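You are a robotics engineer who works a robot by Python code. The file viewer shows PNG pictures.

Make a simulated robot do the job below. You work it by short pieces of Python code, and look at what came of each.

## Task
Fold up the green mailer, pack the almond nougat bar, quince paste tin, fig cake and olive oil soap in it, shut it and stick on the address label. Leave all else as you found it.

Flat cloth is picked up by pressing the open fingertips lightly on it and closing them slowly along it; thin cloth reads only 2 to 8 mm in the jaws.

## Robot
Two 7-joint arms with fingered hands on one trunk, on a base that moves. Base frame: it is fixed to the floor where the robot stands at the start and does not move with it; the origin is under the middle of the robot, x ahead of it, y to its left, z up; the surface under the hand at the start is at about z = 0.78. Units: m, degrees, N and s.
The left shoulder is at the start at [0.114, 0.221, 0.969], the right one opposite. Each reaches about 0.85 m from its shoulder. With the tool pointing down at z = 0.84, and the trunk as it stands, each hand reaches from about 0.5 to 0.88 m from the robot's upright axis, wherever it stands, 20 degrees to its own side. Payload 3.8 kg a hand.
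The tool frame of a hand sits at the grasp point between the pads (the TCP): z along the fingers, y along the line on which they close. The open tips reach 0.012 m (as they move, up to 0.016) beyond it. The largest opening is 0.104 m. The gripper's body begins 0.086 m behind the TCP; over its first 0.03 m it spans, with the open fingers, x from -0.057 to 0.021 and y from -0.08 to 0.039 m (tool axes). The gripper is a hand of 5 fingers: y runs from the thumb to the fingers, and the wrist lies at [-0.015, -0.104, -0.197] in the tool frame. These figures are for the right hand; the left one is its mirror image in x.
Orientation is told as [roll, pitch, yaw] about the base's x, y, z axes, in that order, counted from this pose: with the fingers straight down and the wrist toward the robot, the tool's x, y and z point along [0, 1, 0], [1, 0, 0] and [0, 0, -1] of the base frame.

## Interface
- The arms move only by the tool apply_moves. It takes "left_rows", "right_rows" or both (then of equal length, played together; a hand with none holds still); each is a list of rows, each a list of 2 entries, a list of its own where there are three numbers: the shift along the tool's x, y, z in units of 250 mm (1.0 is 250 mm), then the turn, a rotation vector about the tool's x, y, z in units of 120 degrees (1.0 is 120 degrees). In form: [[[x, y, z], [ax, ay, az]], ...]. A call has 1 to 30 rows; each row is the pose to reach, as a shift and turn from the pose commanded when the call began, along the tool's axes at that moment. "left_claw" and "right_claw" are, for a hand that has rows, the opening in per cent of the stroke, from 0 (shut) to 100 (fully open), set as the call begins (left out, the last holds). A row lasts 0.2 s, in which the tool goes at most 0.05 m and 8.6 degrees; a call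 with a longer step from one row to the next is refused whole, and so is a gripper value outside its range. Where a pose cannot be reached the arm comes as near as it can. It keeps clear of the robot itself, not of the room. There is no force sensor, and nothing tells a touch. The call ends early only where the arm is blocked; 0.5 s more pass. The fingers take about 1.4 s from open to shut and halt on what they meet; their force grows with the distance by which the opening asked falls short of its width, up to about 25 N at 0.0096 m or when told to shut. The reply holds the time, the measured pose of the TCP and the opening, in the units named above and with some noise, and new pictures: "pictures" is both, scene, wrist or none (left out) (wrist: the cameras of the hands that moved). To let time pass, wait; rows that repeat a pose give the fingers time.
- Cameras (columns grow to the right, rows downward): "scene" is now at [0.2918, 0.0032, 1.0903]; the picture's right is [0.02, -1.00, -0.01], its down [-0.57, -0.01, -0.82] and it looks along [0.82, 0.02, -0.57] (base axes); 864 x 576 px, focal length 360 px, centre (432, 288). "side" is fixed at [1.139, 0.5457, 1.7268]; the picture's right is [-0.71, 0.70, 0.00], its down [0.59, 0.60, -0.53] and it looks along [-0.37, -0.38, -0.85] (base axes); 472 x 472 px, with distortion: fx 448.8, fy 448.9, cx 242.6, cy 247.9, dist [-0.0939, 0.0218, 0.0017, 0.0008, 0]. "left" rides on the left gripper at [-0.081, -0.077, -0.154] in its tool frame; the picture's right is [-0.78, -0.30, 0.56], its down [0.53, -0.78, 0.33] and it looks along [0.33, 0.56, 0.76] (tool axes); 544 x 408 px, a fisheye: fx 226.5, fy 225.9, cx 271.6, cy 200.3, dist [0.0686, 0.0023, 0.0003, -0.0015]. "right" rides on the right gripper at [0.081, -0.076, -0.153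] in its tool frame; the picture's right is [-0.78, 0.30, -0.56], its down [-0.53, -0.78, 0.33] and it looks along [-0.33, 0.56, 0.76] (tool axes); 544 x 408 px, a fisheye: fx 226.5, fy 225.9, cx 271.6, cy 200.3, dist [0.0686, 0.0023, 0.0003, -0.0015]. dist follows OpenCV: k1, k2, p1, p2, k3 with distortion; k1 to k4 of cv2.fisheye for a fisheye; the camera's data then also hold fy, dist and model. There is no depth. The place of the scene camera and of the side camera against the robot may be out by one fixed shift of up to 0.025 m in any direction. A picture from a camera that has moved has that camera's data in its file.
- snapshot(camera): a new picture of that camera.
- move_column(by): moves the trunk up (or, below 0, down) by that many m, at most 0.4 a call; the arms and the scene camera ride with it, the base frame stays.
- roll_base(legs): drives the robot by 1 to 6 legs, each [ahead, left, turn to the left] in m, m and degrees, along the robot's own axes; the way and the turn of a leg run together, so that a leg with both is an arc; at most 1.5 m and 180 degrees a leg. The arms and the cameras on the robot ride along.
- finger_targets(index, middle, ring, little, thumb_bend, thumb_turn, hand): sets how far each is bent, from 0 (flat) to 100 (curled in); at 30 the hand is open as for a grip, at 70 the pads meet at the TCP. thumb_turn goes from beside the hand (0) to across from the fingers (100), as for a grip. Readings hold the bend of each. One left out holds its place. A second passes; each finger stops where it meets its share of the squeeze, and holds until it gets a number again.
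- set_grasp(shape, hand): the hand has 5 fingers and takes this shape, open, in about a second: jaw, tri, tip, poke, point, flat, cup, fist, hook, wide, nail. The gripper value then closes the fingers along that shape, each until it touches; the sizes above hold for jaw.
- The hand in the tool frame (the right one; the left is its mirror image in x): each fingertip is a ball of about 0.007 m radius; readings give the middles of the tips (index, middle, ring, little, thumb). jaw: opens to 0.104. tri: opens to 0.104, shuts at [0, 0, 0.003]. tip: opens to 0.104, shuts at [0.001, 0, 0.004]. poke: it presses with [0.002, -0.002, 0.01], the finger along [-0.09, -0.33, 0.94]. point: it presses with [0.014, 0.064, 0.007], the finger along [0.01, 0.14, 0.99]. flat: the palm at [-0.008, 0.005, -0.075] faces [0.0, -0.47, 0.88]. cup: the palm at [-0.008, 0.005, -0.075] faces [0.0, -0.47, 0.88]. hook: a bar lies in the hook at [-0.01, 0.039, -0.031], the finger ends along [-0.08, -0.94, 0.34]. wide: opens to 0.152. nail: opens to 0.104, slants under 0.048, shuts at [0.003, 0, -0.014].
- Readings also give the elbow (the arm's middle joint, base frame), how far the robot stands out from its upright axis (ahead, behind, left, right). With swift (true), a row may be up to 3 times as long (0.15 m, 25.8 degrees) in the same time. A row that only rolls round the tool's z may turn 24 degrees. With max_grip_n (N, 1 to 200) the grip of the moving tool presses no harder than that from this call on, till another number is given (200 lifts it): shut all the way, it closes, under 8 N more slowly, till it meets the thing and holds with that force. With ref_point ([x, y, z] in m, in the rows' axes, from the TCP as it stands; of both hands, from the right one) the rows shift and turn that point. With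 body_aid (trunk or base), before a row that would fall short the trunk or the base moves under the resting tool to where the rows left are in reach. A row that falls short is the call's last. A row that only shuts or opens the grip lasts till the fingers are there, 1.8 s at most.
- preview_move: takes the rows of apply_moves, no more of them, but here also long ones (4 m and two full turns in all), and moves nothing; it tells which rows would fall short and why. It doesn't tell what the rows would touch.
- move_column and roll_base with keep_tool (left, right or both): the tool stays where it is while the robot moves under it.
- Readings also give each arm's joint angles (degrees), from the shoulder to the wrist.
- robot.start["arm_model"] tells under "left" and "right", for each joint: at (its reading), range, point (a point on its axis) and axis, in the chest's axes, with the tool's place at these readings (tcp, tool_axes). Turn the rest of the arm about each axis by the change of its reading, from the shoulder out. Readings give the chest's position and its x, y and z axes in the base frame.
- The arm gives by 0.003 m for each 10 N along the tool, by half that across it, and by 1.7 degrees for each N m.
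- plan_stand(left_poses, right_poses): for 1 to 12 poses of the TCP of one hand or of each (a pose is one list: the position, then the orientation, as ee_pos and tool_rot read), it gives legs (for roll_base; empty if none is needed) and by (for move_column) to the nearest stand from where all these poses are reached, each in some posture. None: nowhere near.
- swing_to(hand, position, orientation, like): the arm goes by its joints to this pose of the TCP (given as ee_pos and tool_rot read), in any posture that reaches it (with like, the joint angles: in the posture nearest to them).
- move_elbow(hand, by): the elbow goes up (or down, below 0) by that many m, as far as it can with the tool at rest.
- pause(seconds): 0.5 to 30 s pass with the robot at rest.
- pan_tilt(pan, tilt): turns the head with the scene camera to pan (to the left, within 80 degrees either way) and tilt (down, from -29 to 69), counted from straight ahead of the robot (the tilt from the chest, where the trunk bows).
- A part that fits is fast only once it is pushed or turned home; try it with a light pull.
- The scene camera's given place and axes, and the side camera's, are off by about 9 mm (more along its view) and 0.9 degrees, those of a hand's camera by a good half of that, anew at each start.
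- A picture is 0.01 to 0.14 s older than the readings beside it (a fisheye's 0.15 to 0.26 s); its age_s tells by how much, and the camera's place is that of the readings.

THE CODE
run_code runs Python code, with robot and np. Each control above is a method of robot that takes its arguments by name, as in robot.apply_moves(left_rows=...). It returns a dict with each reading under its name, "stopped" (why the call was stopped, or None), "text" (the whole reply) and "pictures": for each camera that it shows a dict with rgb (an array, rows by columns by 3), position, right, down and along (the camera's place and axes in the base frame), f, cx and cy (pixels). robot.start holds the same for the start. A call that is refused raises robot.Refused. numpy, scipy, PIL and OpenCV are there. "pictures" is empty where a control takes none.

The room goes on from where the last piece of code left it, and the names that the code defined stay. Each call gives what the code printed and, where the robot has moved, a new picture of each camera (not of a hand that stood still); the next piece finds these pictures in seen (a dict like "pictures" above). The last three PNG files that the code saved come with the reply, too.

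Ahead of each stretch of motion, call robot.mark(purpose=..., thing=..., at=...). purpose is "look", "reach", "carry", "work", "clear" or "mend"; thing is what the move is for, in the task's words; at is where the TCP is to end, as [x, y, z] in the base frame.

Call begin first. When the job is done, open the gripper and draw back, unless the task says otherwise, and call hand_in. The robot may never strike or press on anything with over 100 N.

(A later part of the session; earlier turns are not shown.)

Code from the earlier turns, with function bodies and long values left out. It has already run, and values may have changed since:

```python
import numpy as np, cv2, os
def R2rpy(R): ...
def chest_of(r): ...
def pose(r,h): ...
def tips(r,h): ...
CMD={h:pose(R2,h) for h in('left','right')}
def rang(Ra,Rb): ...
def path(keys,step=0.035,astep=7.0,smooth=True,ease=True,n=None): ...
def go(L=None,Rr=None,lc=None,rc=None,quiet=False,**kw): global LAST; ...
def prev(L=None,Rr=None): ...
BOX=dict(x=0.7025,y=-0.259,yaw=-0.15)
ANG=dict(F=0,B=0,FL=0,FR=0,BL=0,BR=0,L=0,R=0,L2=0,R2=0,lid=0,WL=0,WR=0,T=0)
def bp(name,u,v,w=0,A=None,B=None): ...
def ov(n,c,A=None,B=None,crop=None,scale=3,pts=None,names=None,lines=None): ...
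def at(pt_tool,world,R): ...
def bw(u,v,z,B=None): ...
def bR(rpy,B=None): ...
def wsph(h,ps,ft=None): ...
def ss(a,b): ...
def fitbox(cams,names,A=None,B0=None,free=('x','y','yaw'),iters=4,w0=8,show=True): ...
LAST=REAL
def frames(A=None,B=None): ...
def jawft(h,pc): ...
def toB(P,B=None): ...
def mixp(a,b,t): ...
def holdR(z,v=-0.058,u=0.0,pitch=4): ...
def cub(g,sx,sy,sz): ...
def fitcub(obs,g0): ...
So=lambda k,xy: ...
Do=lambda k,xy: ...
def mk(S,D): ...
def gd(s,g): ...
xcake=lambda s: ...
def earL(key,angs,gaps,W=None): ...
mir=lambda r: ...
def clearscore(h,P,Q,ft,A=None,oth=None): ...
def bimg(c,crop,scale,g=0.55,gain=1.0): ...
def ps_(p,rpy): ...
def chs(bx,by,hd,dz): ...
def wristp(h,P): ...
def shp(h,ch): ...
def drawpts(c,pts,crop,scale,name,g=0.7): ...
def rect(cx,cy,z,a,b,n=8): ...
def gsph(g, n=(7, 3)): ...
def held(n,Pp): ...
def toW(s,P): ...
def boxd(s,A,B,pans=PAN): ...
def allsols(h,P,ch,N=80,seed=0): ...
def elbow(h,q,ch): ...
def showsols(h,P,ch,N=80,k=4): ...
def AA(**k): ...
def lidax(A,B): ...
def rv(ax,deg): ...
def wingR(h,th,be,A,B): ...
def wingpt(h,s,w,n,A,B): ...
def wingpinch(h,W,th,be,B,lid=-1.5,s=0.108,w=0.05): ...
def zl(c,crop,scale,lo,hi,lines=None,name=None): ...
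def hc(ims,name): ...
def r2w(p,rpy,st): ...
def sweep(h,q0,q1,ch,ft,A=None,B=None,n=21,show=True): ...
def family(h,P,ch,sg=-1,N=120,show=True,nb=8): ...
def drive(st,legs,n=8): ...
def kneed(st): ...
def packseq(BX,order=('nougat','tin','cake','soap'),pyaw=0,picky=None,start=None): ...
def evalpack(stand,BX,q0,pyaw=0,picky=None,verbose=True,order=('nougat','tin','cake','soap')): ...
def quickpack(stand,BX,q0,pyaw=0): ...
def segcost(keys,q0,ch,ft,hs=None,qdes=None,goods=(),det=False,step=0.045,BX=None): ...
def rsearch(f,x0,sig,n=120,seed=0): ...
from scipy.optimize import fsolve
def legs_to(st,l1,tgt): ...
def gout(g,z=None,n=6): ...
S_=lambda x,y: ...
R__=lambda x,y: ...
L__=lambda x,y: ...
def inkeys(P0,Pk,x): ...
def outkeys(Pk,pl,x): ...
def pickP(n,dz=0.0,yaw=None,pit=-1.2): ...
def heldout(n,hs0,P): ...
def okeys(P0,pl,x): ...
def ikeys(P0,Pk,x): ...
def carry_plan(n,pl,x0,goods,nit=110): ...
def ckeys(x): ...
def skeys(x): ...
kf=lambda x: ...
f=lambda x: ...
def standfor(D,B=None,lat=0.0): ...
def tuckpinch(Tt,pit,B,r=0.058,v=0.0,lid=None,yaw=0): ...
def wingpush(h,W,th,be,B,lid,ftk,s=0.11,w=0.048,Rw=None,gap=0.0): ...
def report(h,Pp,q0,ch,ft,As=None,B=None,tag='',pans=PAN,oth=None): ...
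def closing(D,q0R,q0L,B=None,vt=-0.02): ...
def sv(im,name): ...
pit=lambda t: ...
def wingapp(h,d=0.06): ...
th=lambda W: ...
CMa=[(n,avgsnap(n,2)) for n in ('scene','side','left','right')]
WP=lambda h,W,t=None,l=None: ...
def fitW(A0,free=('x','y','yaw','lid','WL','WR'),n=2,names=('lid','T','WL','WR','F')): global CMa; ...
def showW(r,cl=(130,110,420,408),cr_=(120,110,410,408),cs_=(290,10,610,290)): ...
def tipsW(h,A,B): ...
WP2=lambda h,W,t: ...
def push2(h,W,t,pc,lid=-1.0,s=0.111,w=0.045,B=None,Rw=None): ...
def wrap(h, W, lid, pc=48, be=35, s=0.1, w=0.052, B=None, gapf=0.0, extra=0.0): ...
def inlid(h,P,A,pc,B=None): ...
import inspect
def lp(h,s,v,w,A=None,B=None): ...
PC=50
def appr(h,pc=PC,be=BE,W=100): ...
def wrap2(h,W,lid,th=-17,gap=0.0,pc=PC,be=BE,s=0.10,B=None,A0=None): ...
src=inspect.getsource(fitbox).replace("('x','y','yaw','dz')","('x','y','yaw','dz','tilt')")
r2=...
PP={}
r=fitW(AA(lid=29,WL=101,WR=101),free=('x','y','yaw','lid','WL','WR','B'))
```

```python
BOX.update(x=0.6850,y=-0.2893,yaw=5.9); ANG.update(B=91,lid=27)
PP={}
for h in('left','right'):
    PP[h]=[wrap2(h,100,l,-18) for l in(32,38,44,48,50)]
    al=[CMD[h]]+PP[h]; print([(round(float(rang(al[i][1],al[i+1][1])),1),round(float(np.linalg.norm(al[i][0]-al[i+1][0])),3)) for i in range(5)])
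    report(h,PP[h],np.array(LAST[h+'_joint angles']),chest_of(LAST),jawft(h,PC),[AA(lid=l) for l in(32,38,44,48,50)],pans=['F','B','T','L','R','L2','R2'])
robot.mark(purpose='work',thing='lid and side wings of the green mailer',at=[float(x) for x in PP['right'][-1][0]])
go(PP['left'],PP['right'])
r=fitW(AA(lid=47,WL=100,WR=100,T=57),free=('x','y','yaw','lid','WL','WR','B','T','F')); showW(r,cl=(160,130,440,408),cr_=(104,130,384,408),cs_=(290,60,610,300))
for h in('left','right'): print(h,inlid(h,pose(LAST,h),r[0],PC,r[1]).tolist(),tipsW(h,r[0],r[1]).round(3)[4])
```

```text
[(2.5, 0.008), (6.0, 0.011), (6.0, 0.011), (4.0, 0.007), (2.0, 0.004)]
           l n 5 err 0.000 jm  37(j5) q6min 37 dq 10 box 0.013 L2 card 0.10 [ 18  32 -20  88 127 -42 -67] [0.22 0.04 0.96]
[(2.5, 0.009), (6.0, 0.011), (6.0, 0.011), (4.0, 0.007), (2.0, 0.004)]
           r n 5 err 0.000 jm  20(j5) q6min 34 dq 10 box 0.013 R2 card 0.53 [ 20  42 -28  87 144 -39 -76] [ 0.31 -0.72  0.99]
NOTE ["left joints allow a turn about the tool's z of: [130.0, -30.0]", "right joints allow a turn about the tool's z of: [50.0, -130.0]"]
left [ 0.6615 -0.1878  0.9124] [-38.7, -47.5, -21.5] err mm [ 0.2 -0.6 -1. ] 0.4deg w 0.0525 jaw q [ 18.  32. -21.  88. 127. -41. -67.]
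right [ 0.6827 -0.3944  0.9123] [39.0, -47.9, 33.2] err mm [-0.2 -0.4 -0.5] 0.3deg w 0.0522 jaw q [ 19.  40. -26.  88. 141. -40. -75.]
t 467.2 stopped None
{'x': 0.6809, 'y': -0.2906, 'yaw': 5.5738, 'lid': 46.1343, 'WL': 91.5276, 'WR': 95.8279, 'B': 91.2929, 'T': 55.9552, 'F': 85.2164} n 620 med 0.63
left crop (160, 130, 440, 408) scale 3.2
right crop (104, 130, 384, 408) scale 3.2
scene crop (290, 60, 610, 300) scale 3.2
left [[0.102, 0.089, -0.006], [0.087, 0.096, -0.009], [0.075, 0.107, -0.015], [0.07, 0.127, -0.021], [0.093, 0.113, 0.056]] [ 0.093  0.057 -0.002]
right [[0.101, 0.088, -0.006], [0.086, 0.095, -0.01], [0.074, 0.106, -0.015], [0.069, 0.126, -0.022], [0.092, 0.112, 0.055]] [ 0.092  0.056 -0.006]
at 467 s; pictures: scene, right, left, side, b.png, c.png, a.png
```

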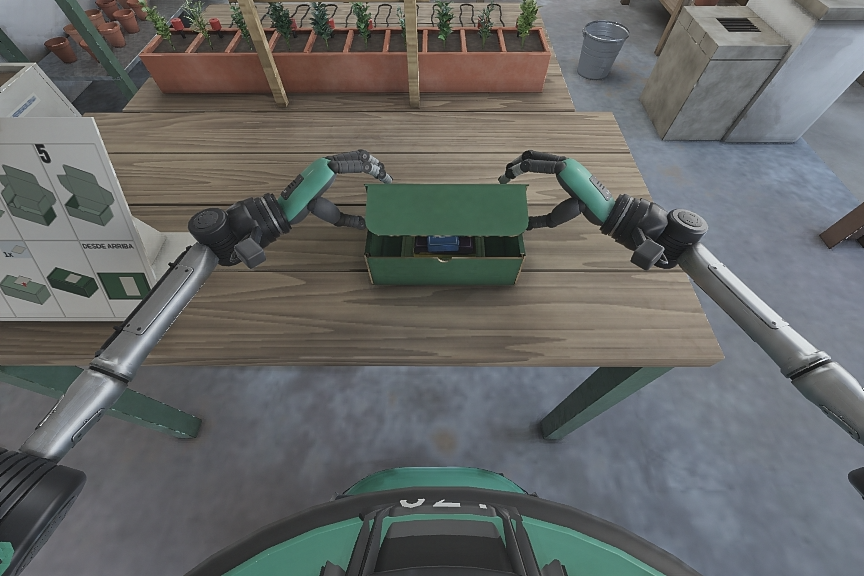

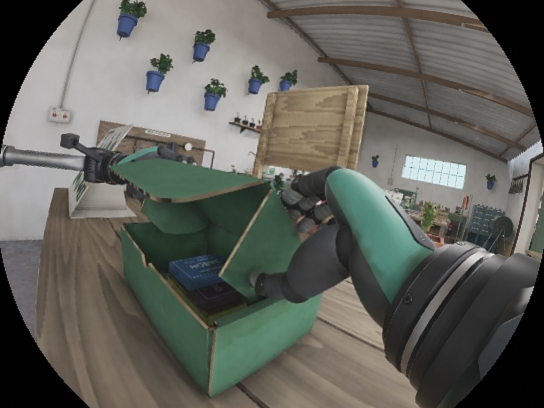

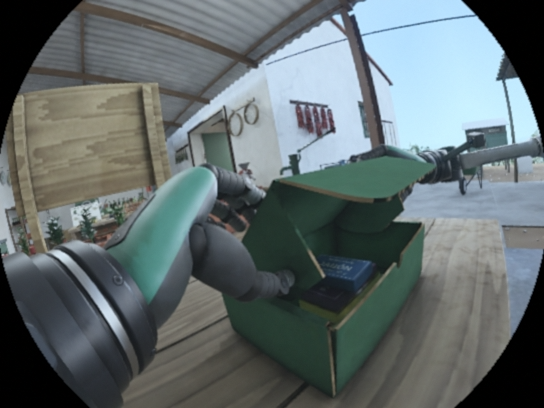

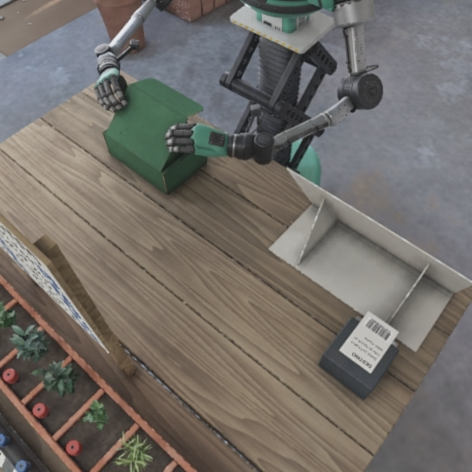

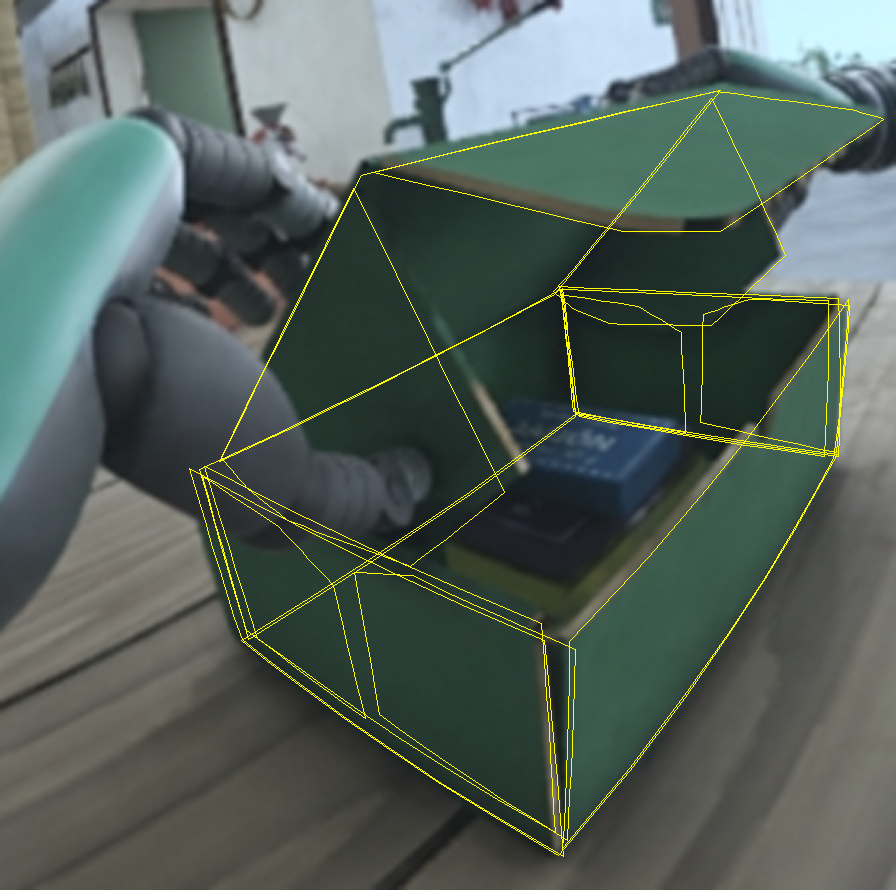

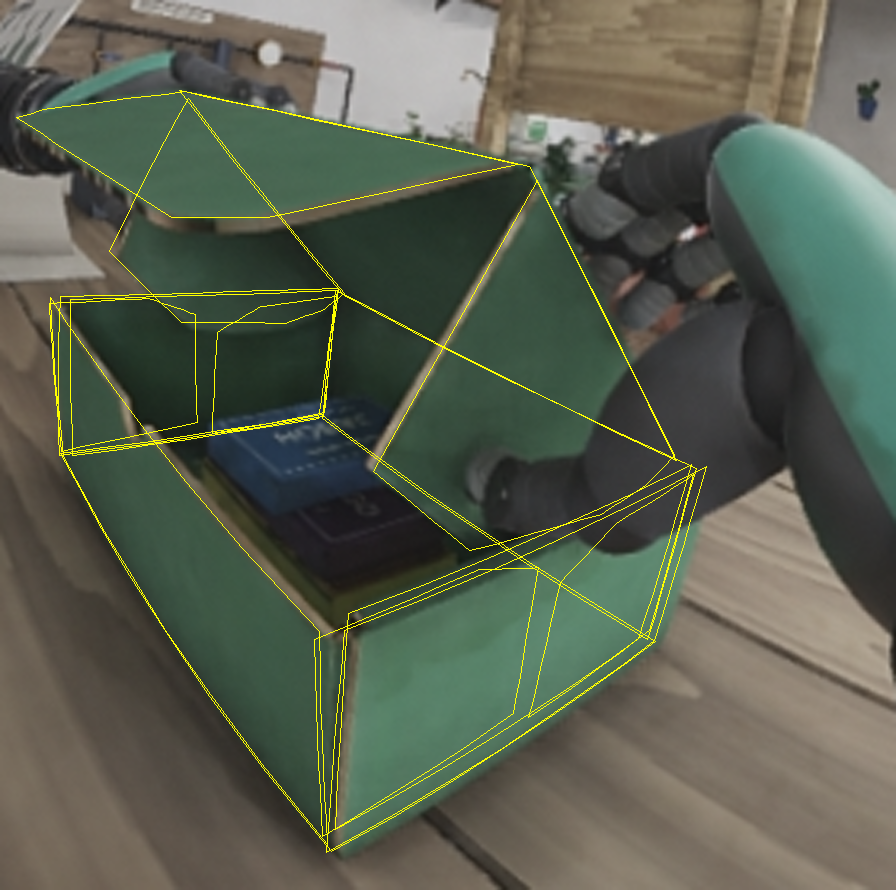

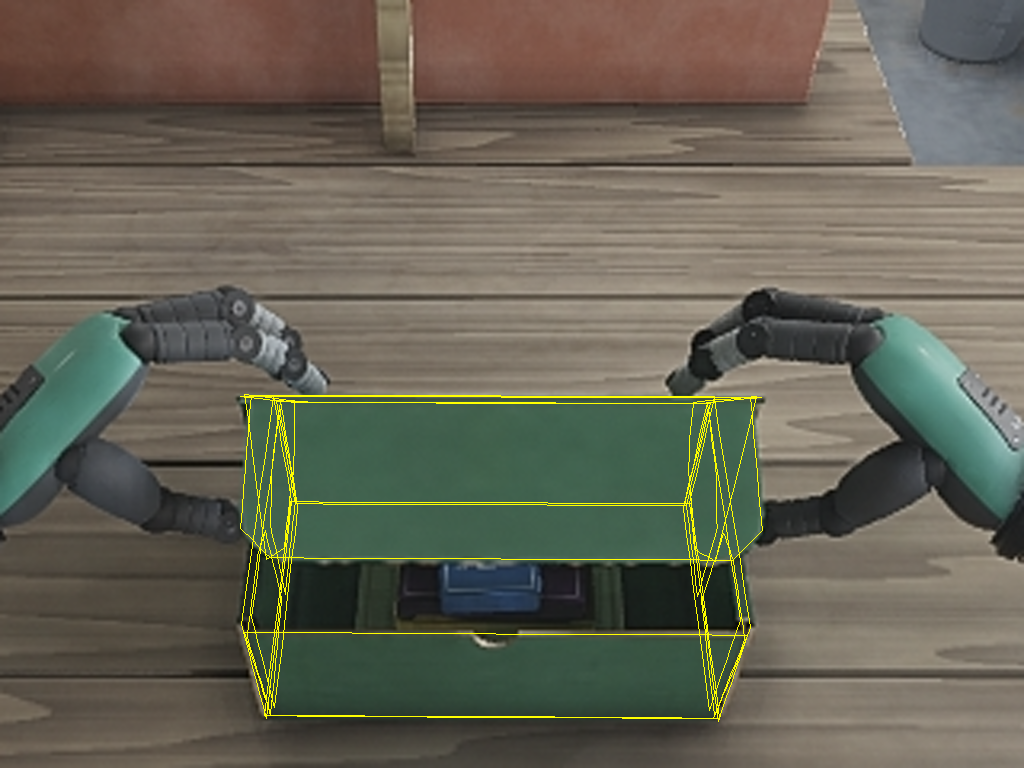

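```python
BOX.update(x=0.682,y=-0.2902,yaw=5.7); ANG.update(B=91,lid=47,T=56,WL=100,WR=100,F=87.5)
def tk(lid,Tt,r=0.042,gt=0.0,gf=0.0,pc=50,v=0.0,B=None,A0=None,yaw=0):
    B=B or BOX; A={**(A0 or ANG),'lid':lid,'T':Tt}; f=jawft('right',pc); tp=bp('T',0.3135+r,v,-(0.010+gt),A,B); o,es,ev,ew=lidax(A,B)
    mk=lambda p:at(f[4],tp,bR([0,-p,0],B)@rv(np.array([0,0,1.]),yaw))
    res=lambda t:(lambda P:max((P[0]+f[:3]@P[1].T-o)@ew))(mk(t[0]))+0.010+gf
    p=fsolve(res,[lid-50.])[0]; return mk(p),p
for l,Tt in((47,56),(49,70),(52,90),(55,105),(59,109),(64,107),(68,104)):
    P,p=tk(l,Tt); A=AA(lid=l,T=Tt); print(l,Tt,'pitch %.1f'%p,toB(P[0]).round(3),'idx s %.3f'%inlid('right',P,A,50)[0,0],'tip',toB(bp('T',0.3915,0,-0.003,A)).round(3),'thumb',toB(P[0]+P[1]@jawft('right',50)[4]).round(3))
h='right'; o,es,ev,ew=lidax(ANG,BOX); Ps,p=tk(47,56,gt=0.005,gf=0.006); ch=chest_of(LAST); qR=np.array(LAST['right_joint angles'])
Rm=lambda t:mixp(CMD[h],Ps,t)[1]
k=[CMD[h],(CMD[h][0]-ev*0.018-ew*0.010,Rm(0.05)),(bw(-0.025,-0.128,0.178),Rm(0.40)),(bw(-0.042,-0.085,0.208),Rm(0.75)),(Ps[0]+[0,0,0.012]-ev*0.02,Rm(0.97)),Ps]
PR=path(k,0.025,7)
Q=report(h,PR,qR,ch,jawft(h,50),tag='to tuck'); print(Q.round().astype(int))
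print([(round(float(d),3),n) for d,n in[boxd(wsph(h,P,jawft(h,50)),ANG,BOX) for P in PR]])
sl=wsph('left',CMD['left']); print('hands',min(ss(wsph(h,P,jawft(h,50)),sl) for P in PR))
seq=[(47,56),(48,66),(50,80),(52,92),(54,103),(56,109),(60,109),(64,107),(68,104)]
Pt=[tk(l,Tt)[0] for l,Tt in seq]
Q=report(h,Pt,Q[-1],ch,jawft(h,50),[AA(lid=l,T=t) for l,t in seq],tag='tuck',pans=['F','L','R']); print(Q.round().astype(int)); print('hands',min(ss(wsph(h,P,jawft(h,50)),sl) for P in Pt))
```

```text
47 56 pitch -4.5 [-0.045 -0.     0.183] idx s 0.130 tip [-0.112 -0.     0.168] thumb [-0.079 -0.     0.184]
49 70 pitch 5.1 [-0.047 -0.     0.173] idx s 0.128 tip [-0.108  0.     0.144] thumb [-0.08   0.     0.168]
52 90 pitch 15.7 [-0.045 -0.     0.158] idx s 0.121 tip [-0.093 -0.     0.113] thumb [-0.077 -0.     0.146]
55 105 pitch 20.3 [-0.041 -0.     0.145] idx s 0.111 tip [-0.077 -0.     0.095] thumb [-0.072 -0.     0.131]
59 109 pitch 24.0 [-0.042 -0.     0.135] idx s 0.108 tip [-0.072  0.     0.082] thumb [-0.072  0.     0.119]
64 107 pitch 29.2 [-0.047 -0.     0.125] idx s 0.109 tip [-0.074 -0.     0.07 ] thumb [-0.076  0.     0.107]
68 104 pitch 33.3 [-0.052 -0.     0.117] idx s 0.112 tip [-0.077  0.     0.06 ] thumb [-0.079 -0.     0.096]
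to tuck    r n14 err 0.068 jm   1(j3) q6min  2 dq 111 box 0.006 T card 0.37 [ 143    3 -144  110   83  -36  105] [ 0.42 -0.53  1.4 ]
[[  20   44  -27   89  141  -38  -71]
 [  21   48  -29   93  138  -32  -66]
 [  23   55  -34   99  135  -24  -57]
 [  31   63  -45  106  128  -15  -43]
 [  69   72  -87  112  105   -2   -6]
 [ 125   63 -146  118  140   11  -23]
 [ 126   60 -146  119  163   15  -42]
 [ 125   56 -146  119  163   18  -39]
 [ 124   52 -146  119  163   21  -36]
 [ 122   49 -146  118  163   24  -33]
 [ 122   43 -146  114  163   21  -27]
 [ 127   25 -146   94  163   -9   -6]
 [ 145    6 -145  112   80  -35  105]
 [ 143    3 -144  110   83  -36  105]]
[(0.007, 'lid'), (0.011, 'lid'), (0.015, 'lid'), (0.018, 'lid'), (0.02, 'lid'), (0.022, 'lid'), (0.011, 'T'), (0.007, 'T'), (0.015, 'T'), (0.018, 'T'), (0.018, 'T'), (0.017, 'T'), (0.014, 'T'), (0.006, 'T')]
hands (np.float64(0.07513725322049265), 'idx', 'idx')
tuck       r n 9 err 0.000 jm   1(j3) q6min 36 dq 19 box 0.004 F card 0.36 [ 118   -2 -146  117   24  -82  151] [ 0.48 -0.49  1.29]
[[ 140    4 -144  107   89  -36   97]
 [ 142    0 -146  111   73  -36  116]
 [ 140   -1 -146  116   55  -44  134]
 [ 137   -2 -146  117   46  -51  142]
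 [ 133   -2 -146  117   41  -57  145]
 [ 131   -2 -146  117   38  -60  146]
 [ 127   -2 -146  117   33  -67  149]
 [ 123   -2 -146  118   29  -74  150]
 [ 118   -2 -146  117   24  -82  151]]
hands (np.float64(0.06821756915510546), 'idx', 'idx')
at 467 s; pictures: none, as the robot has not moved
```

```python
def tk(lid,Tt,r=0.042,gt=0.0,gf=0.0,pc=50,v=0.0,B=None,A0=None,yaw=0,roll=0):
    B=B or BOX; A={**(A0 or ANG),'lid':lid,'T':Tt}; f=jawft('right',pc); tp=bp('T',0.3135+r,v,-(0.010+gt),A,B); o,es,ev,ew=lidax(A,B)
    Rr_=bR([0,0,0],B); Rl=Rr_.T@bR([roll,0,yaw],B)
    mk=lambda p:at(f[4],tp,bR([0,-p,0],B)@Rl)
    res=lambda t:(lambda P:max((P[0]+f@P[1].T-o)[:4]@ew))(mk(t[0]))+0.010+gf
    p=fsolve(res,[lid-50.])[0]; return mk(p),p
for roll in(0,15,30,45):
  for yaw in(-15,0,20,40):
    Ps,p=tk(47,56,gt=0.005,gf=0.006,yaw=yaw,roll=roll,v=-0.01); Rm=lambda t:mixp(CMD[h],Ps,t)[1]
    k=[CMD[h],(CMD[h][0]-ev*0.018-ew*0.010,Rm(0.05)),(bw(-0.025,-0.128,0.178),Rm(0.40)),(bw(-0.042,-0.085,0.208),Rm(0.75)),(Ps[0]+[0,0,0.012]-ev*0.02,Rm(0.97)),Ps]
    PR=path(k,0.025,7); Pt=[tk(l,Tt,yaw=yaw,roll=roll,v=-0.01)[0] for l,Tt in seq]
    Q=report(h,PR+Pt,qR,ch,jawft(h,50),[ANG]*len(PR)+[AA(lid=l,T=t) for l,t in seq],tag='r%d y%d p%.0f'%(roll,yaw,p),pans=['F','L','R'])
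    print('      ',Q[len(PR)-1].round().astype(int),R2rpy(Ps[1]).round())
```

```text
r0 y-15 p3 r n24 err 0.081 jm   1(j3) q6min  2 dq 120 box 0.004 F card 0.36 [   5   12  -47  115  119   64 -103] [ 0.23 -0.59  0.91]
       [  29   -9  -30  112  156  106 -145] [ 1. -3. -9.]
r0 y0 p-1  r n23 err 0.069 jm   1(j3) q6min  0 dq 118 box 0.004 F card 0.37 [ 117    1 -146  118   22  -82  150] [ 0.48 -0.51  1.29]
       [ 142    6 -144  111   81  -37  105] [0. 1. 6.]
r0 y20 p4  r n22 err 0.000 jm  21(j4) q6min 12 dq 40 box 0.004 F card 0.40 [ 59  39 -94 120 -27 -72  81] [ 0.42 -0.69  1.05]
       [ 75  36 -75 114  42 -77  57] [-1. -3. 26.]
code251:6: RuntimeWarning: The iteration is not making good progress, as measured by the 
 improvement from the last five Jacobian evaluations.
  p=fsolve(res,[lid-50.])[0]; return mk(p),p
code251:6: RuntimeWarning: The iteration is not making good progress, as measured by the 
 improvement from the last ten iterations.
  p=fsolve(res,[lid-50.])[0]; return mk(p),p
r0 y40 p23 r n22 err 0.000 jm  16(j4) q6min 12 dq 45 box 0.004 F card 0.39 [ 34  39 -82 112 -74 -56  72] [ 0.34 -0.7   0.99]
       [ 60  40 -67 125  24 -67  36] [-15. -17.  48.]
r15 y-15 p10 r n22 err 0.070 jm   1(j3) q6min  3 dq 119 box 0.004 F card 0.41 [-11   8 -32 111  77  31 -61] [ 0.15 -0.58  0.91]
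       [ 115   46 -146  130  163   56  -21] [ 18. -10. -10.]
r15 y0 p1  r n21 err 0.050 jm   1(j3) q6min  1 dq 144 box 0.004 F card 0.42 [ -10   -5  -22  121  162   35 -160] [ 0.15 -0.52  0.91]
       [ 124   31 -146  105  163    7   -4] [15. -1.  6.]
r15 y20 p2 r n21 err 0.000 jm  22(j4) q6min 17 dq 34 box 0.004 F card 0.42 [ 49  47 -80 121 -24 -50  82] [ 0.38 -0.73  1.04]
       [ 74  43 -74 113  54 -62  57] [14. -2. 26.]
r15 y40 p22 r n20 err 0.000 jm  16(j4) q6min 19 dq 43 box 0.004 F card 0.39 [ 21  42 -61 118 -65 -30  70] [ 0.3  -0.72  0.98]
       [ 65  46 -68 120  45 -52  34] [  1. -16.  48.]
r30 y-15 p18 r n20 err 0.049 jm   1(j2) q6min  5 dq 108 box 0.004 F card 0.44 [ -18  -17   -5  100  143  -38 -135] [ 0.11 -0.47  0.93]
       [ 11  35 -38 131 163  59 -93] [ 35. -17. -10.]
r30 y0 p7  r n20 err 0.026 jm   1(j3) q6min  2 dq 61 box 0.004 F card 0.44 [  96   36 -137  119  146   69  -27] [ 0.47 -0.68  1.18]
       [ 124   38 -146  117  163   24   -6] [30. -7.  6.]
r30 y20 p4 r n20 err 0.000 jm  23(j5) q6min 20 dq 32 box 0.004 F card 0.42 [ 36  50 -64 118 -11 -27  77] [ 0.34 -0.74  1.03]
       [ 71  49 -73 112  64 -46  54] [29. -4. 26.]
r30 y40 p19 r n20 err 0.000 jm  21(j4) q6min 10 dq 42 box 0.004 F card 0.40 [ 16  42 -47 117 -18 -10  36] [ 0.29 -0.72  0.98]
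       [ 66  48 -68 112  71 -42  22] [ 17. -15.  47.]
r45 y-15 p25 r n19 err 0.000 jm   1(j5) q6min  0 dq 71 box 0.004 F card 0.44 [  80   25 -144   96  116  102   -4] [ 0.47 -0.63  1.11]
       [ 45  56 -69 129 162  47 -54] [ 52. -24. -11.]
r45 y0 p11 r n19 err 0.002 jm   1(j3) q6min  4 dq 58 box 0.004 F card 0.44 [  95   36 -144  112  124   67   -5] [ 0.46 -0.68  1.18]
       [ 126   40 -146  122  163   29   -1] [ 45. -11.   6.]
r45 y20 p8 r n19 err 0.000 jm  23(j5) q6min  6 dq 23 box 0.004 F card 0.42 [ 30  49 -55 111  22  -6  49] [ 0.33 -0.74  1.02]
       [ 67  54 -75 110  79 -29  43] [42. -8. 26.]
r45 y40 p17 r n20 err 0.000 jm  23(j5) q6min  0 dq 22 box 0.004 F card 0.40 [ 39  52 -66 112  59   0 -14] [ 0.35 -0.75  1.04]
       [ 63  47 -65 102  99 -42   4] [ 34. -13.  47.]
at 467 s; pictures: none, as the robot has not moved
```

```python
def wy(R,a): return rv(np.array([0,0,1.]),a)@R
best=[]
for yaw,roll in((15,0),(20,0),(15,-6)):
  for ey in(0,12,24):
    Ps,p=tk(47,56,gt=0.005,gf=0.005,yaw=yaw,roll=roll,v=-0.003); Rm=lambda t,e=0:wy(mixp(CMD[h],Ps,t)[1],e)
    k=[CMD[h],(CMD[h][0]-ev*0.016-ew*0.008,Rm(0.12,ey*0.25)),(bw(-0.025,-0.128,0.175),Rm(0.50,ey)),(bw(-0.042,-0.085,0.208),Rm(0.8,ey*0.8)),(Ps[0]+[0,0,0.012]-ev*0.02,Rm(0.97,ey*0.2)),Ps]
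    PR=path(k,0.025,7); Pt=[tk(l,Tt,yaw=yaw,roll=roll,v=-0.003)[0] for l,Tt in seq]
    Q=report(h,PR,qR,ch,jawft(h,50),tag='r%d y%d e%d'%(roll,yaw,ey))
    print('   ',[(round(float(d),3),n) for d,n in[boxd(wsph(h,P,jawft(h,50)),ANG,BOX) for P in PR]])
    if ey==12: Q=report(h,Pt,Q[-1],ch,jawft(h,50),[AA(lid=l,T=t) for l,t in seq],tag='   tuck',pans=['F','L','R']); print([inlid(h,P,AA(lid=l,T=t),50)[:3,[0,2]].tolist() for P,(l,t) in list(zip(Pt,seq))[::4]])
```

```text
r0 y15 e0  r n13 err 0.000 jm  22(j4) q6min 11 dq 43 box 0.003 lid card 0.39 [ 79  34 -78 112  45 -79  62] [ 0.47 -0.66  1.13]
    [(0.003, 'lid'), (0.007, 'lid'), (0.01, 'lid'), (0.012, 'lid'), (0.015, 'lid'), (0.019, 'lid'), (0.009, 'T'), (0.015, 'T'), (0.017, 'T'), (0.018, 'T'), (0.017, 'T'), (0.014, 'lid'), (0.006, 'T')]
r0 y15 e12 r n13 err 0.000 jm  25(j4) q6min 27 dq 23 box 0.003 lid card 0.39 [ 75  33 -74 112  43 -82  60] [ 0.46 -0.66  1.12]
    [(0.003, 'lid'), (0.006, 'lid'), (0.009, 'lid'), (0.011, 'lid'), (0.013, 'lid'), (0.017, 'lid'), (0.012, 'T'), (0.015, 'T'), (0.017, 'T'), (0.018, 'T'), (0.017, 'lid'), (0.014, 'lid'), (0.006, 'T')]
   tuck    r n 9 err 0.000 jm  24(j4) q6min 75 dq 14 box 0.004 F card 0.38 [ 60  36 -94 119 -22 -76  84] [ 0.42 -0.68  1.05]
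[[[0.135, -0.01], [0.131, -0.012], [0.13, -0.019]], [[0.119, -0.01], [0.116, -0.014], [0.117, -0.02]], [[0.118, -0.01], [0.115, -0.014], [0.116, -0.02]]]
r0 y15 e24 r n14 err 0.000 jm  25(j5) q6min 40 dq 19 box 0.002 lid card 0.39 [ 74  32 -73 112  43 -82  59] [ 0.46 -0.66  1.11]
    [(0.002, 'lid'), (0.005, 'lid'), (0.007, 'lid'), (0.008, 'lid'), (0.01, 'lid'), (0.012, 'lid'), (0.017, 'lid'), (0.013, 'T'), (0.015, 'T'), (0.017, 'T'), (0.017, 'T'), (0.016, 'lid'), (0.013, 'lid'), (0.006, 'T')]
r0 y20 e0  r n13 err 0.000 jm  22(j4) q6min 13 dq 37 box 0.003 lid card 0.40 [ 77  35 -77 113  44 -77  57] [ 0.46 -0.66  1.13]
    [(0.003, 'lid'), (0.007, 'lid'), (0.01, 'lid'), (0.012, 'lid'), (0.015, 'lid'), (0.019, 'lid'), (0.008, 'T'), (0.014, 'T'), (0.016, 'T'), (0.017, 'T'), (0.017, 'T'), (0.014, 'lid'), (0.006, 'T')]
r0 y20 e12 r n13 err 0.000 jm  25(j4) q6min 29 dq 22 box 0.003 lid card 0.40 [ 74  34 -73 113  43 -79  55] [ 0.46 -0.66  1.11]
    [(0.003, 'lid'), (0.006, 'lid'), (0.009, 'lid'), (0.011, 'lid'), (0.013, 'lid'), (0.017, 'lid'), (0.011, 'T'), (0.014, 'T'), (0.016, 'T'), (0.017, 'T'), (0.017, 'T'), (0.014, 'lid'), (0.006, 'T')]
   tuck    r n 9 err 0.000 jm  22(j4) q6min 71 dq 16 box 0.004 F card 0.39 [ 57  37 -93 119 -28 -72  80] [ 0.42 -0.68  1.04]
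[[[0.138, -0.01], [0.133, -0.014], [0.131, -0.021]], [[0.123, -0.01], [0.12, -0.015], [0.121, -0.022]], [[0.122, -0.01], [0.119, -0.015], [0.12, -0.022]]]
r0 y20 e24 r n14 err 0.000 jm  25(j5) q6min 41 dq 19 box 0.002 lid card 0.40 [ 73  33 -72 113  42 -79  55] [ 0.46 -0.66  1.11]
    [(0.002, 'lid'), (0.005, 'lid'), (0.007, 'lid'), (0.008, 'lid'), (0.009, 'lid'), (0.011, 'lid'), (0.016, 'lid'), (0.013, 'T'), (0.014, 'T'), (0.016, 'T'), (0.017, 'T'), (0.016, 'lid'), (0.013, 'lid'), (0.006, 'T')]
r-6 y15 e0 r n14 err 0.000 jm  21(j4) q6min  8 dq 39 box 0.003 lid card 0.38 [ 78  30 -78 111  41 -86  61] [ 0.47 -0.64  1.13]
    [(0.003, 'lid'), (0.006, 'lid'), (0.009, 'lid'), (0.011, 'lid'), (0.014, 'lid'), (0.016, 'lid'), (0.018, 'T'), (0.008, 'T'), (0.016, 'T'), (0.017, 'T'), (0.018, 'T'), (0.017, 'T'), (0.014, 'lid'), (0.006, 'T')]
r-6 y15 e12 r n14 err 0.000 jm  23(j4) q6min 25 dq 23 box 0.003 lid card 0.38 [ 75  29 -75 111  40 -87  59] [ 0.47 -0.64  1.12]
    [(0.003, 'lid'), (0.006, 'lid'), (0.008, 'lid'), (0.01, 'lid'), (0.012, 'lid'), (0.014, 'lid'), (0.019, 'T'), (0.011, 'T'), (0.015, 'T'), (0.017, 'T'), (0.017, 'T'), (0.017, 'lid'), (0.013, 'lid'), (0.006, 'T')]
   tuck    r n 9 err 0.000 jm  25(j4) q6min 82 dq 14 box 0.004 F card 0.37 [ 63  32 -98 117 -22 -84  83] [ 0.44 -0.65  1.06]
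[[[0.135, -0.01], [0.132, -0.014], [0.132, -0.021]], [[0.119, -0.01], [0.117, -0.015], [0.12, -0.022]], [[0.118, -0.01], [0.117, -0.015], [0.119, -0.022]]]
r-6 y15 e24 r n14 err 0.000 jm  25(j5) q6min 38 dq 20 box 0.002 lid card 0.38 [ 74  29 -74 111  39 -88  58] [ 0.47 -0.64  1.11]
    [(0.002, 'lid'), (0.005, 'lid'), (0.007, 'lid'), (0.008, 'lid'), (0.009, 'lid'), (0.011, 'lid'), (0.017, 'lid'), (0.013, 'T'), (0.015, 'T'), (0.017, 'T'), (0.017, 'T'), (0.016, 'lid'), (0.013, 'lid'), (0.006, 'T')]
at 467 s; pictures: none, as the robot has not moved
```

```python
TK=dict(yaw=15,roll=7,v=0.0); ey=15
Ps,p=tk(47,56,gt=0.005,gf=0.005,**TK); Rm=lambda t,e=0:wy(mixp(CMD[h],Ps,t)[1],e)
k=[CMD[h],(CMD[h][0]-ev*0.016-ew*0.010,Rm(0.12,ey*0.25)),(bw(-0.025,-0.128,0.177),Rm(0.50,ey)),(bw(-0.042,-0.085,0.208),Rm(0.8,ey*0.8)),(Ps[0]+[0,0,0.012]-ev*0.02,Rm(0.97,ey*0.2)),Ps]
PR=path(k,0.025,7); Q=report(h,PR,qR,ch,jawft(h,50)); print([(round(float(d),3),n) for d,n in[boxd(wsph(h,P,jawft(h,50)),ANG,BOX) for P in PR]])
r=prev(None,PR)
robot.mark(purpose='reach',thing='tuck flap of the green mailer',at=[float(x) for x in PR[-1][0]])
go(None,PR)
r=fitW(AA(lid=47,WL=100,WR=92,T=56),free=('x','y','yaw','lid','B','T'),names=('lid','T','F')); showW(r,cl=(160,130,440,408),cr_=(60,100,400,408),cs_=(290,60,610,300))
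print(inlid('right',pose(LAST,'right'),r[0],50,r[1]).tolist()); Tf=frames(*r)['T']; print((np.linalg.inv(Tf)@np.r_[tips(LAST,'right')[4],1])[:3]-[0.3135,0,0])
```

```text
r n13 err 0.000 jm  25(j5) q6min 33 dq 22 box 0.005 lid card 0.41 [ 74  36 -73 112  48 -75  61] [ 0.46 -0.67  1.12]
[(0.005, 'lid'), (0.009, 'lid'), (0.011, 'lid'), (0.013, 'lid'), (0.015, 'lid'), (0.019, 'lid'), (0.012, 'T'), (0.016, 'T'), (0.017, 'T'), (0.018, 'T'), (0.017, 'lid'), (0.013, 'lid'), (0.006, 'T')]
every row is in reach
right fingertips at the last pose, as now bent (base frame): [[0.662, -0.269, 0.97], [0.669, -0.285, 0.967], [0.676, -0.301, 0.969], [0.684, -0.315, 0.979], [0.602, -0.298, 0.97]]
NOTE ["right joints allow a turn about the tool's z of: [130.0, -200.0]"]
left [ 0.662  -0.1875  0.9127] [-38.9, -47.6, -21.4] err mm [ 0.7 -0.3 -0.7] 0.2deg w 0.0525 jaw q [ 18.  32. -21.  88. 127. -41. -67.]
right [ 0.6332 -0.2871  0.9737] [6.9, 0.1, 20.8] err mm [-1.3 -0.3  1.2] 0.2deg w 0.0522 jaw q [ 73.  36. -72. 112.  47. -76.  61.]
t 470.3 stopped None
{'x': 0.6795, 'y': -0.2905, 'yaw': 5.6817, 'lid': 43.5505, 'B': 92.133, 'T': 56.9388} n 485 med 0.64
left crop (160, 130, 440, 408) scale 3.2
right crop (60, 100, 400, 408) scale 3.2
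scene crop (290, 60, 610, 300) scale 3.2
[[0.14, 0.023, -0.012], [0.135, 0.007, -0.014], [0.133, 0.01, -0.018], [0.139, 0.026, -0.031], [0.186, 0.0, 0.031]]
[ 0.0451 -0.0001 -0.0103]
at 470 s; pictures: scene, right, side, b.png, c.png, a.png
```

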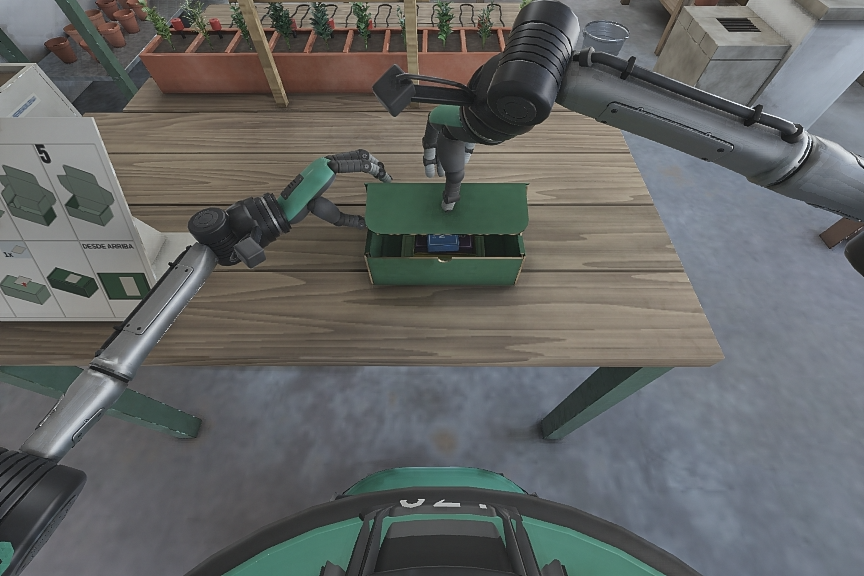

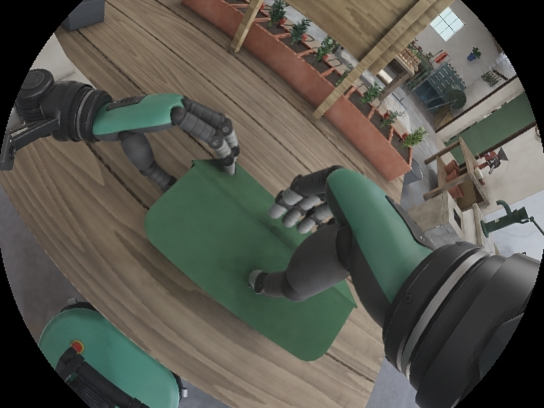

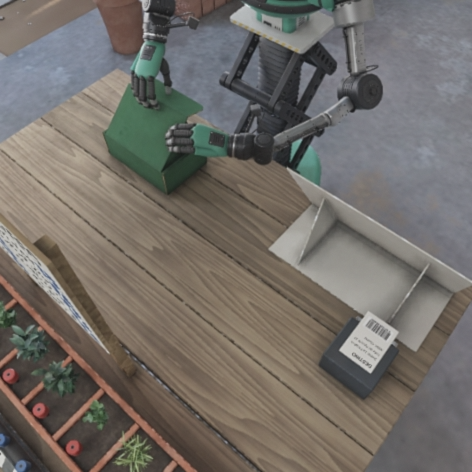

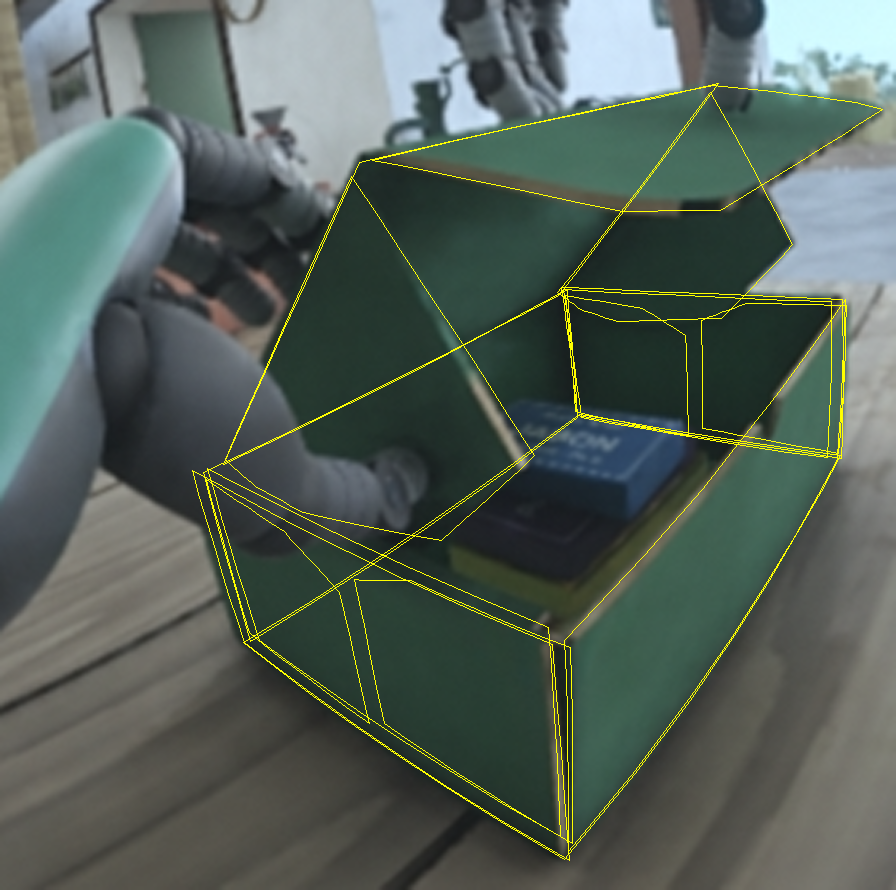

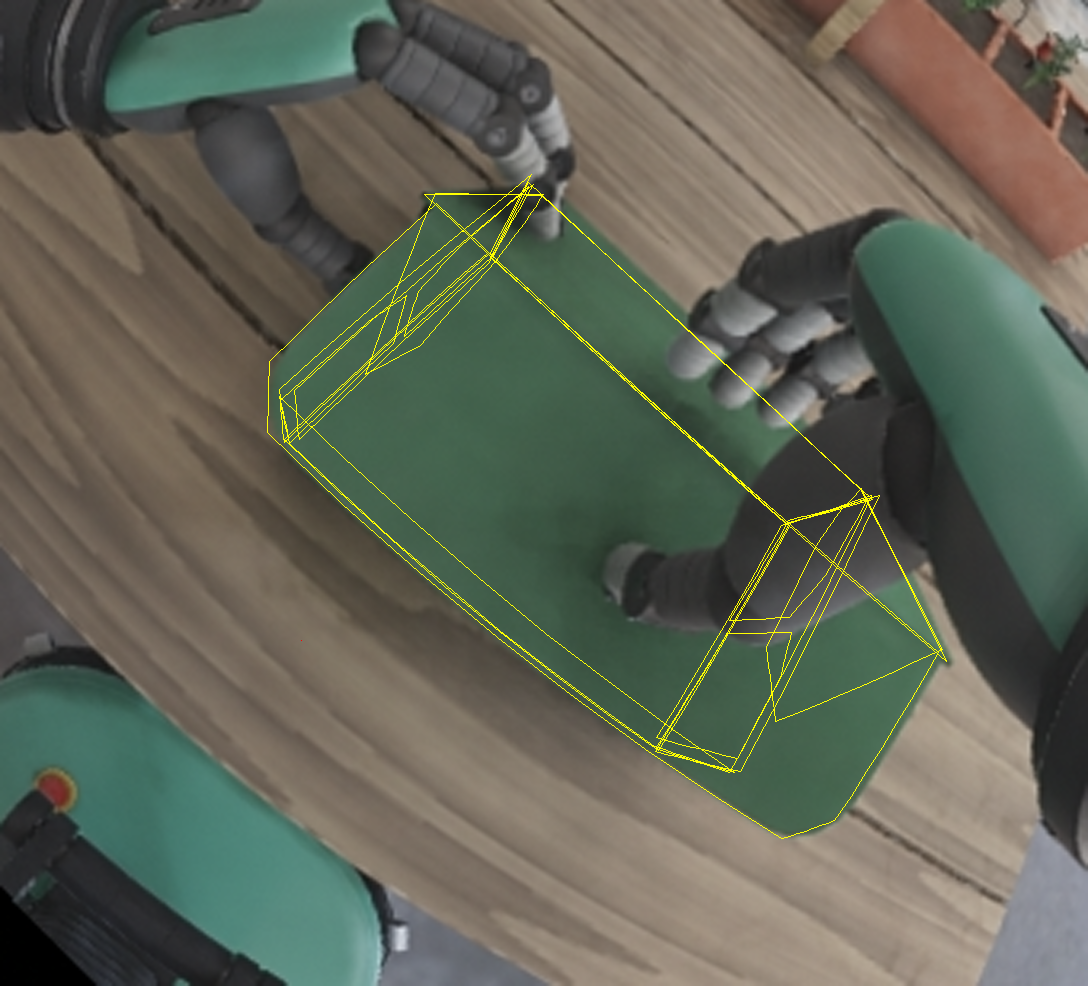

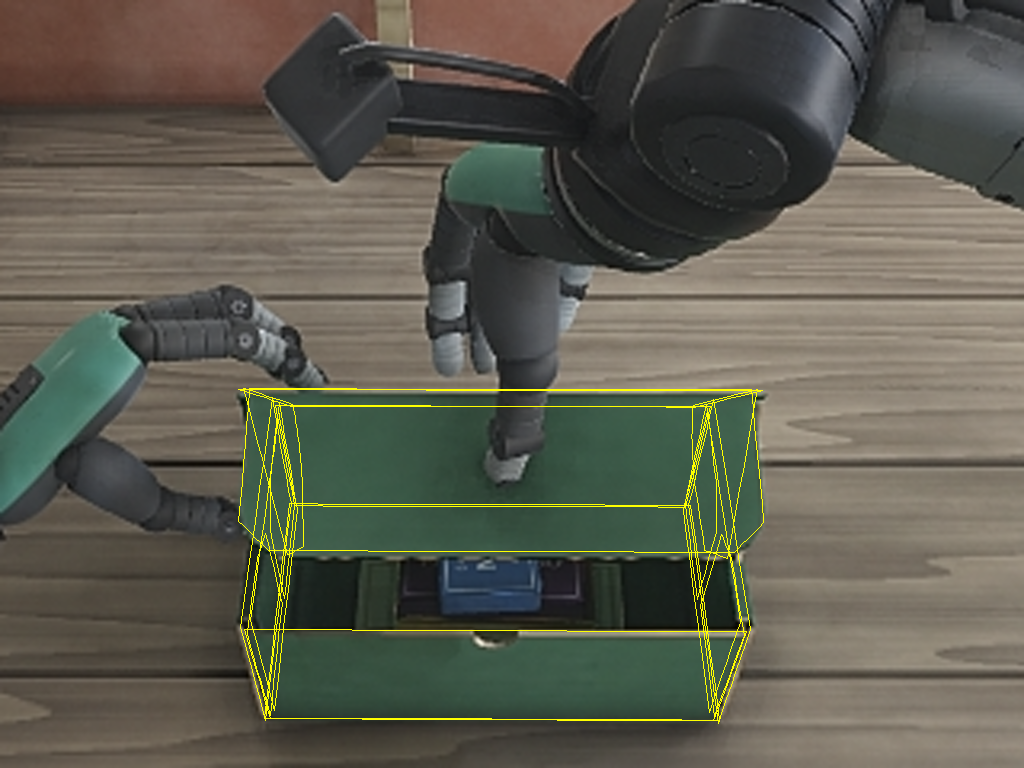

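```python
BOX.update(x=0.681,y=-0.2904,yaw=5.7); ANG.update(B=91,WR=90)
seq=[(47,58),(48,68),(49.5,79),(51,90),(53,100),(55,107),(56,108)]
Pt=[tk(l,Tt,gf=g,**TK)[0] for (l,Tt),g in zip(seq,(0.003,0.003,0.002,0.002,0.001,0,0))]
al=[CMD['right']]+Pt; print([(round(float(rang(al[i][1],al[i+1][1])),1),round(float(np.linalg.norm(al[i][0]-al[i+1][0])),3)) for i in range(len(Pt))])
robot.mark(purpose='work',thing='tuck flap of the green mailer',at=[float(x) for x in Pt[-1][0]])
go(None,Pt)
r=fitW(AA(lid=55,WL=100,WR=92,T=106),free=('x','y','yaw','lid','B','T'),names=('lid','T','F')); showW(r,cl=(220,150,440,408),cr_=(60,100,400,408),cs_=(320,110,580,310))
print(inlid('right',pose(LAST,'right'),r[0],50,r[1]).tolist()); Tf=frames(*r)['T']; print((np.linalg.inv(Tf)@np.r_[tips(LAST,'right')[4],1])[:3]-[0.3135,0,0],toB(bp('T',0.3915,0,-0.003,*r),r[1]))
```

```text
[(2.3, 0.005), (7.5, 0.006), (6.2, 0.008), (6.0, 0.008), (2.2, 0.01), (0.2, 0.008), (0.9, 0.003)]
NOTE ["right joints allow a turn about the tool's z of: [70.0, -60.0]"]
left [ 0.6615 -0.1881  0.9121] [-38.6, -47.6, -21.6] err mm [ 0.2 -0.9 -1.3] 0.4deg w 0.0518 jaw q [ 18.  33. -21.  89. 127. -41. -67.]
right [ 0.6396 -0.2851  0.9278] [0.1, -24.1, 22.4] err mm [0.8 1.3 2.8] 0.3deg w 0.052 jaw q [ 63.  40. -82. 121.   4. -67.  75.]
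t 472.3 stopped None
{'x': 0.6969, 'y': -0.2908, 'yaw': 5.0013, 'lid': 59.1865, 'B': 90.8026, 'T': 81.2741} n 425 med 0.41
left crop (220, 150, 440, 408) scale 3.2
right crop (60, 100, 400, 408) scale 3.2
scene crop (320, 110, 580, 310) scale 3.2
[[0.129, 0.026, -0.011], [0.124, 0.01, -0.013], [0.122, 0.007, -0.018], [0.131, 0.023, -0.029], [0.165, 0.002, 0.04]]
[ 0.0425  0.0011 -0.0054] [-0.1049 -0.      0.0996]
at 472 s; pictures: scene, right, side, b.png, c.png, a.png
```

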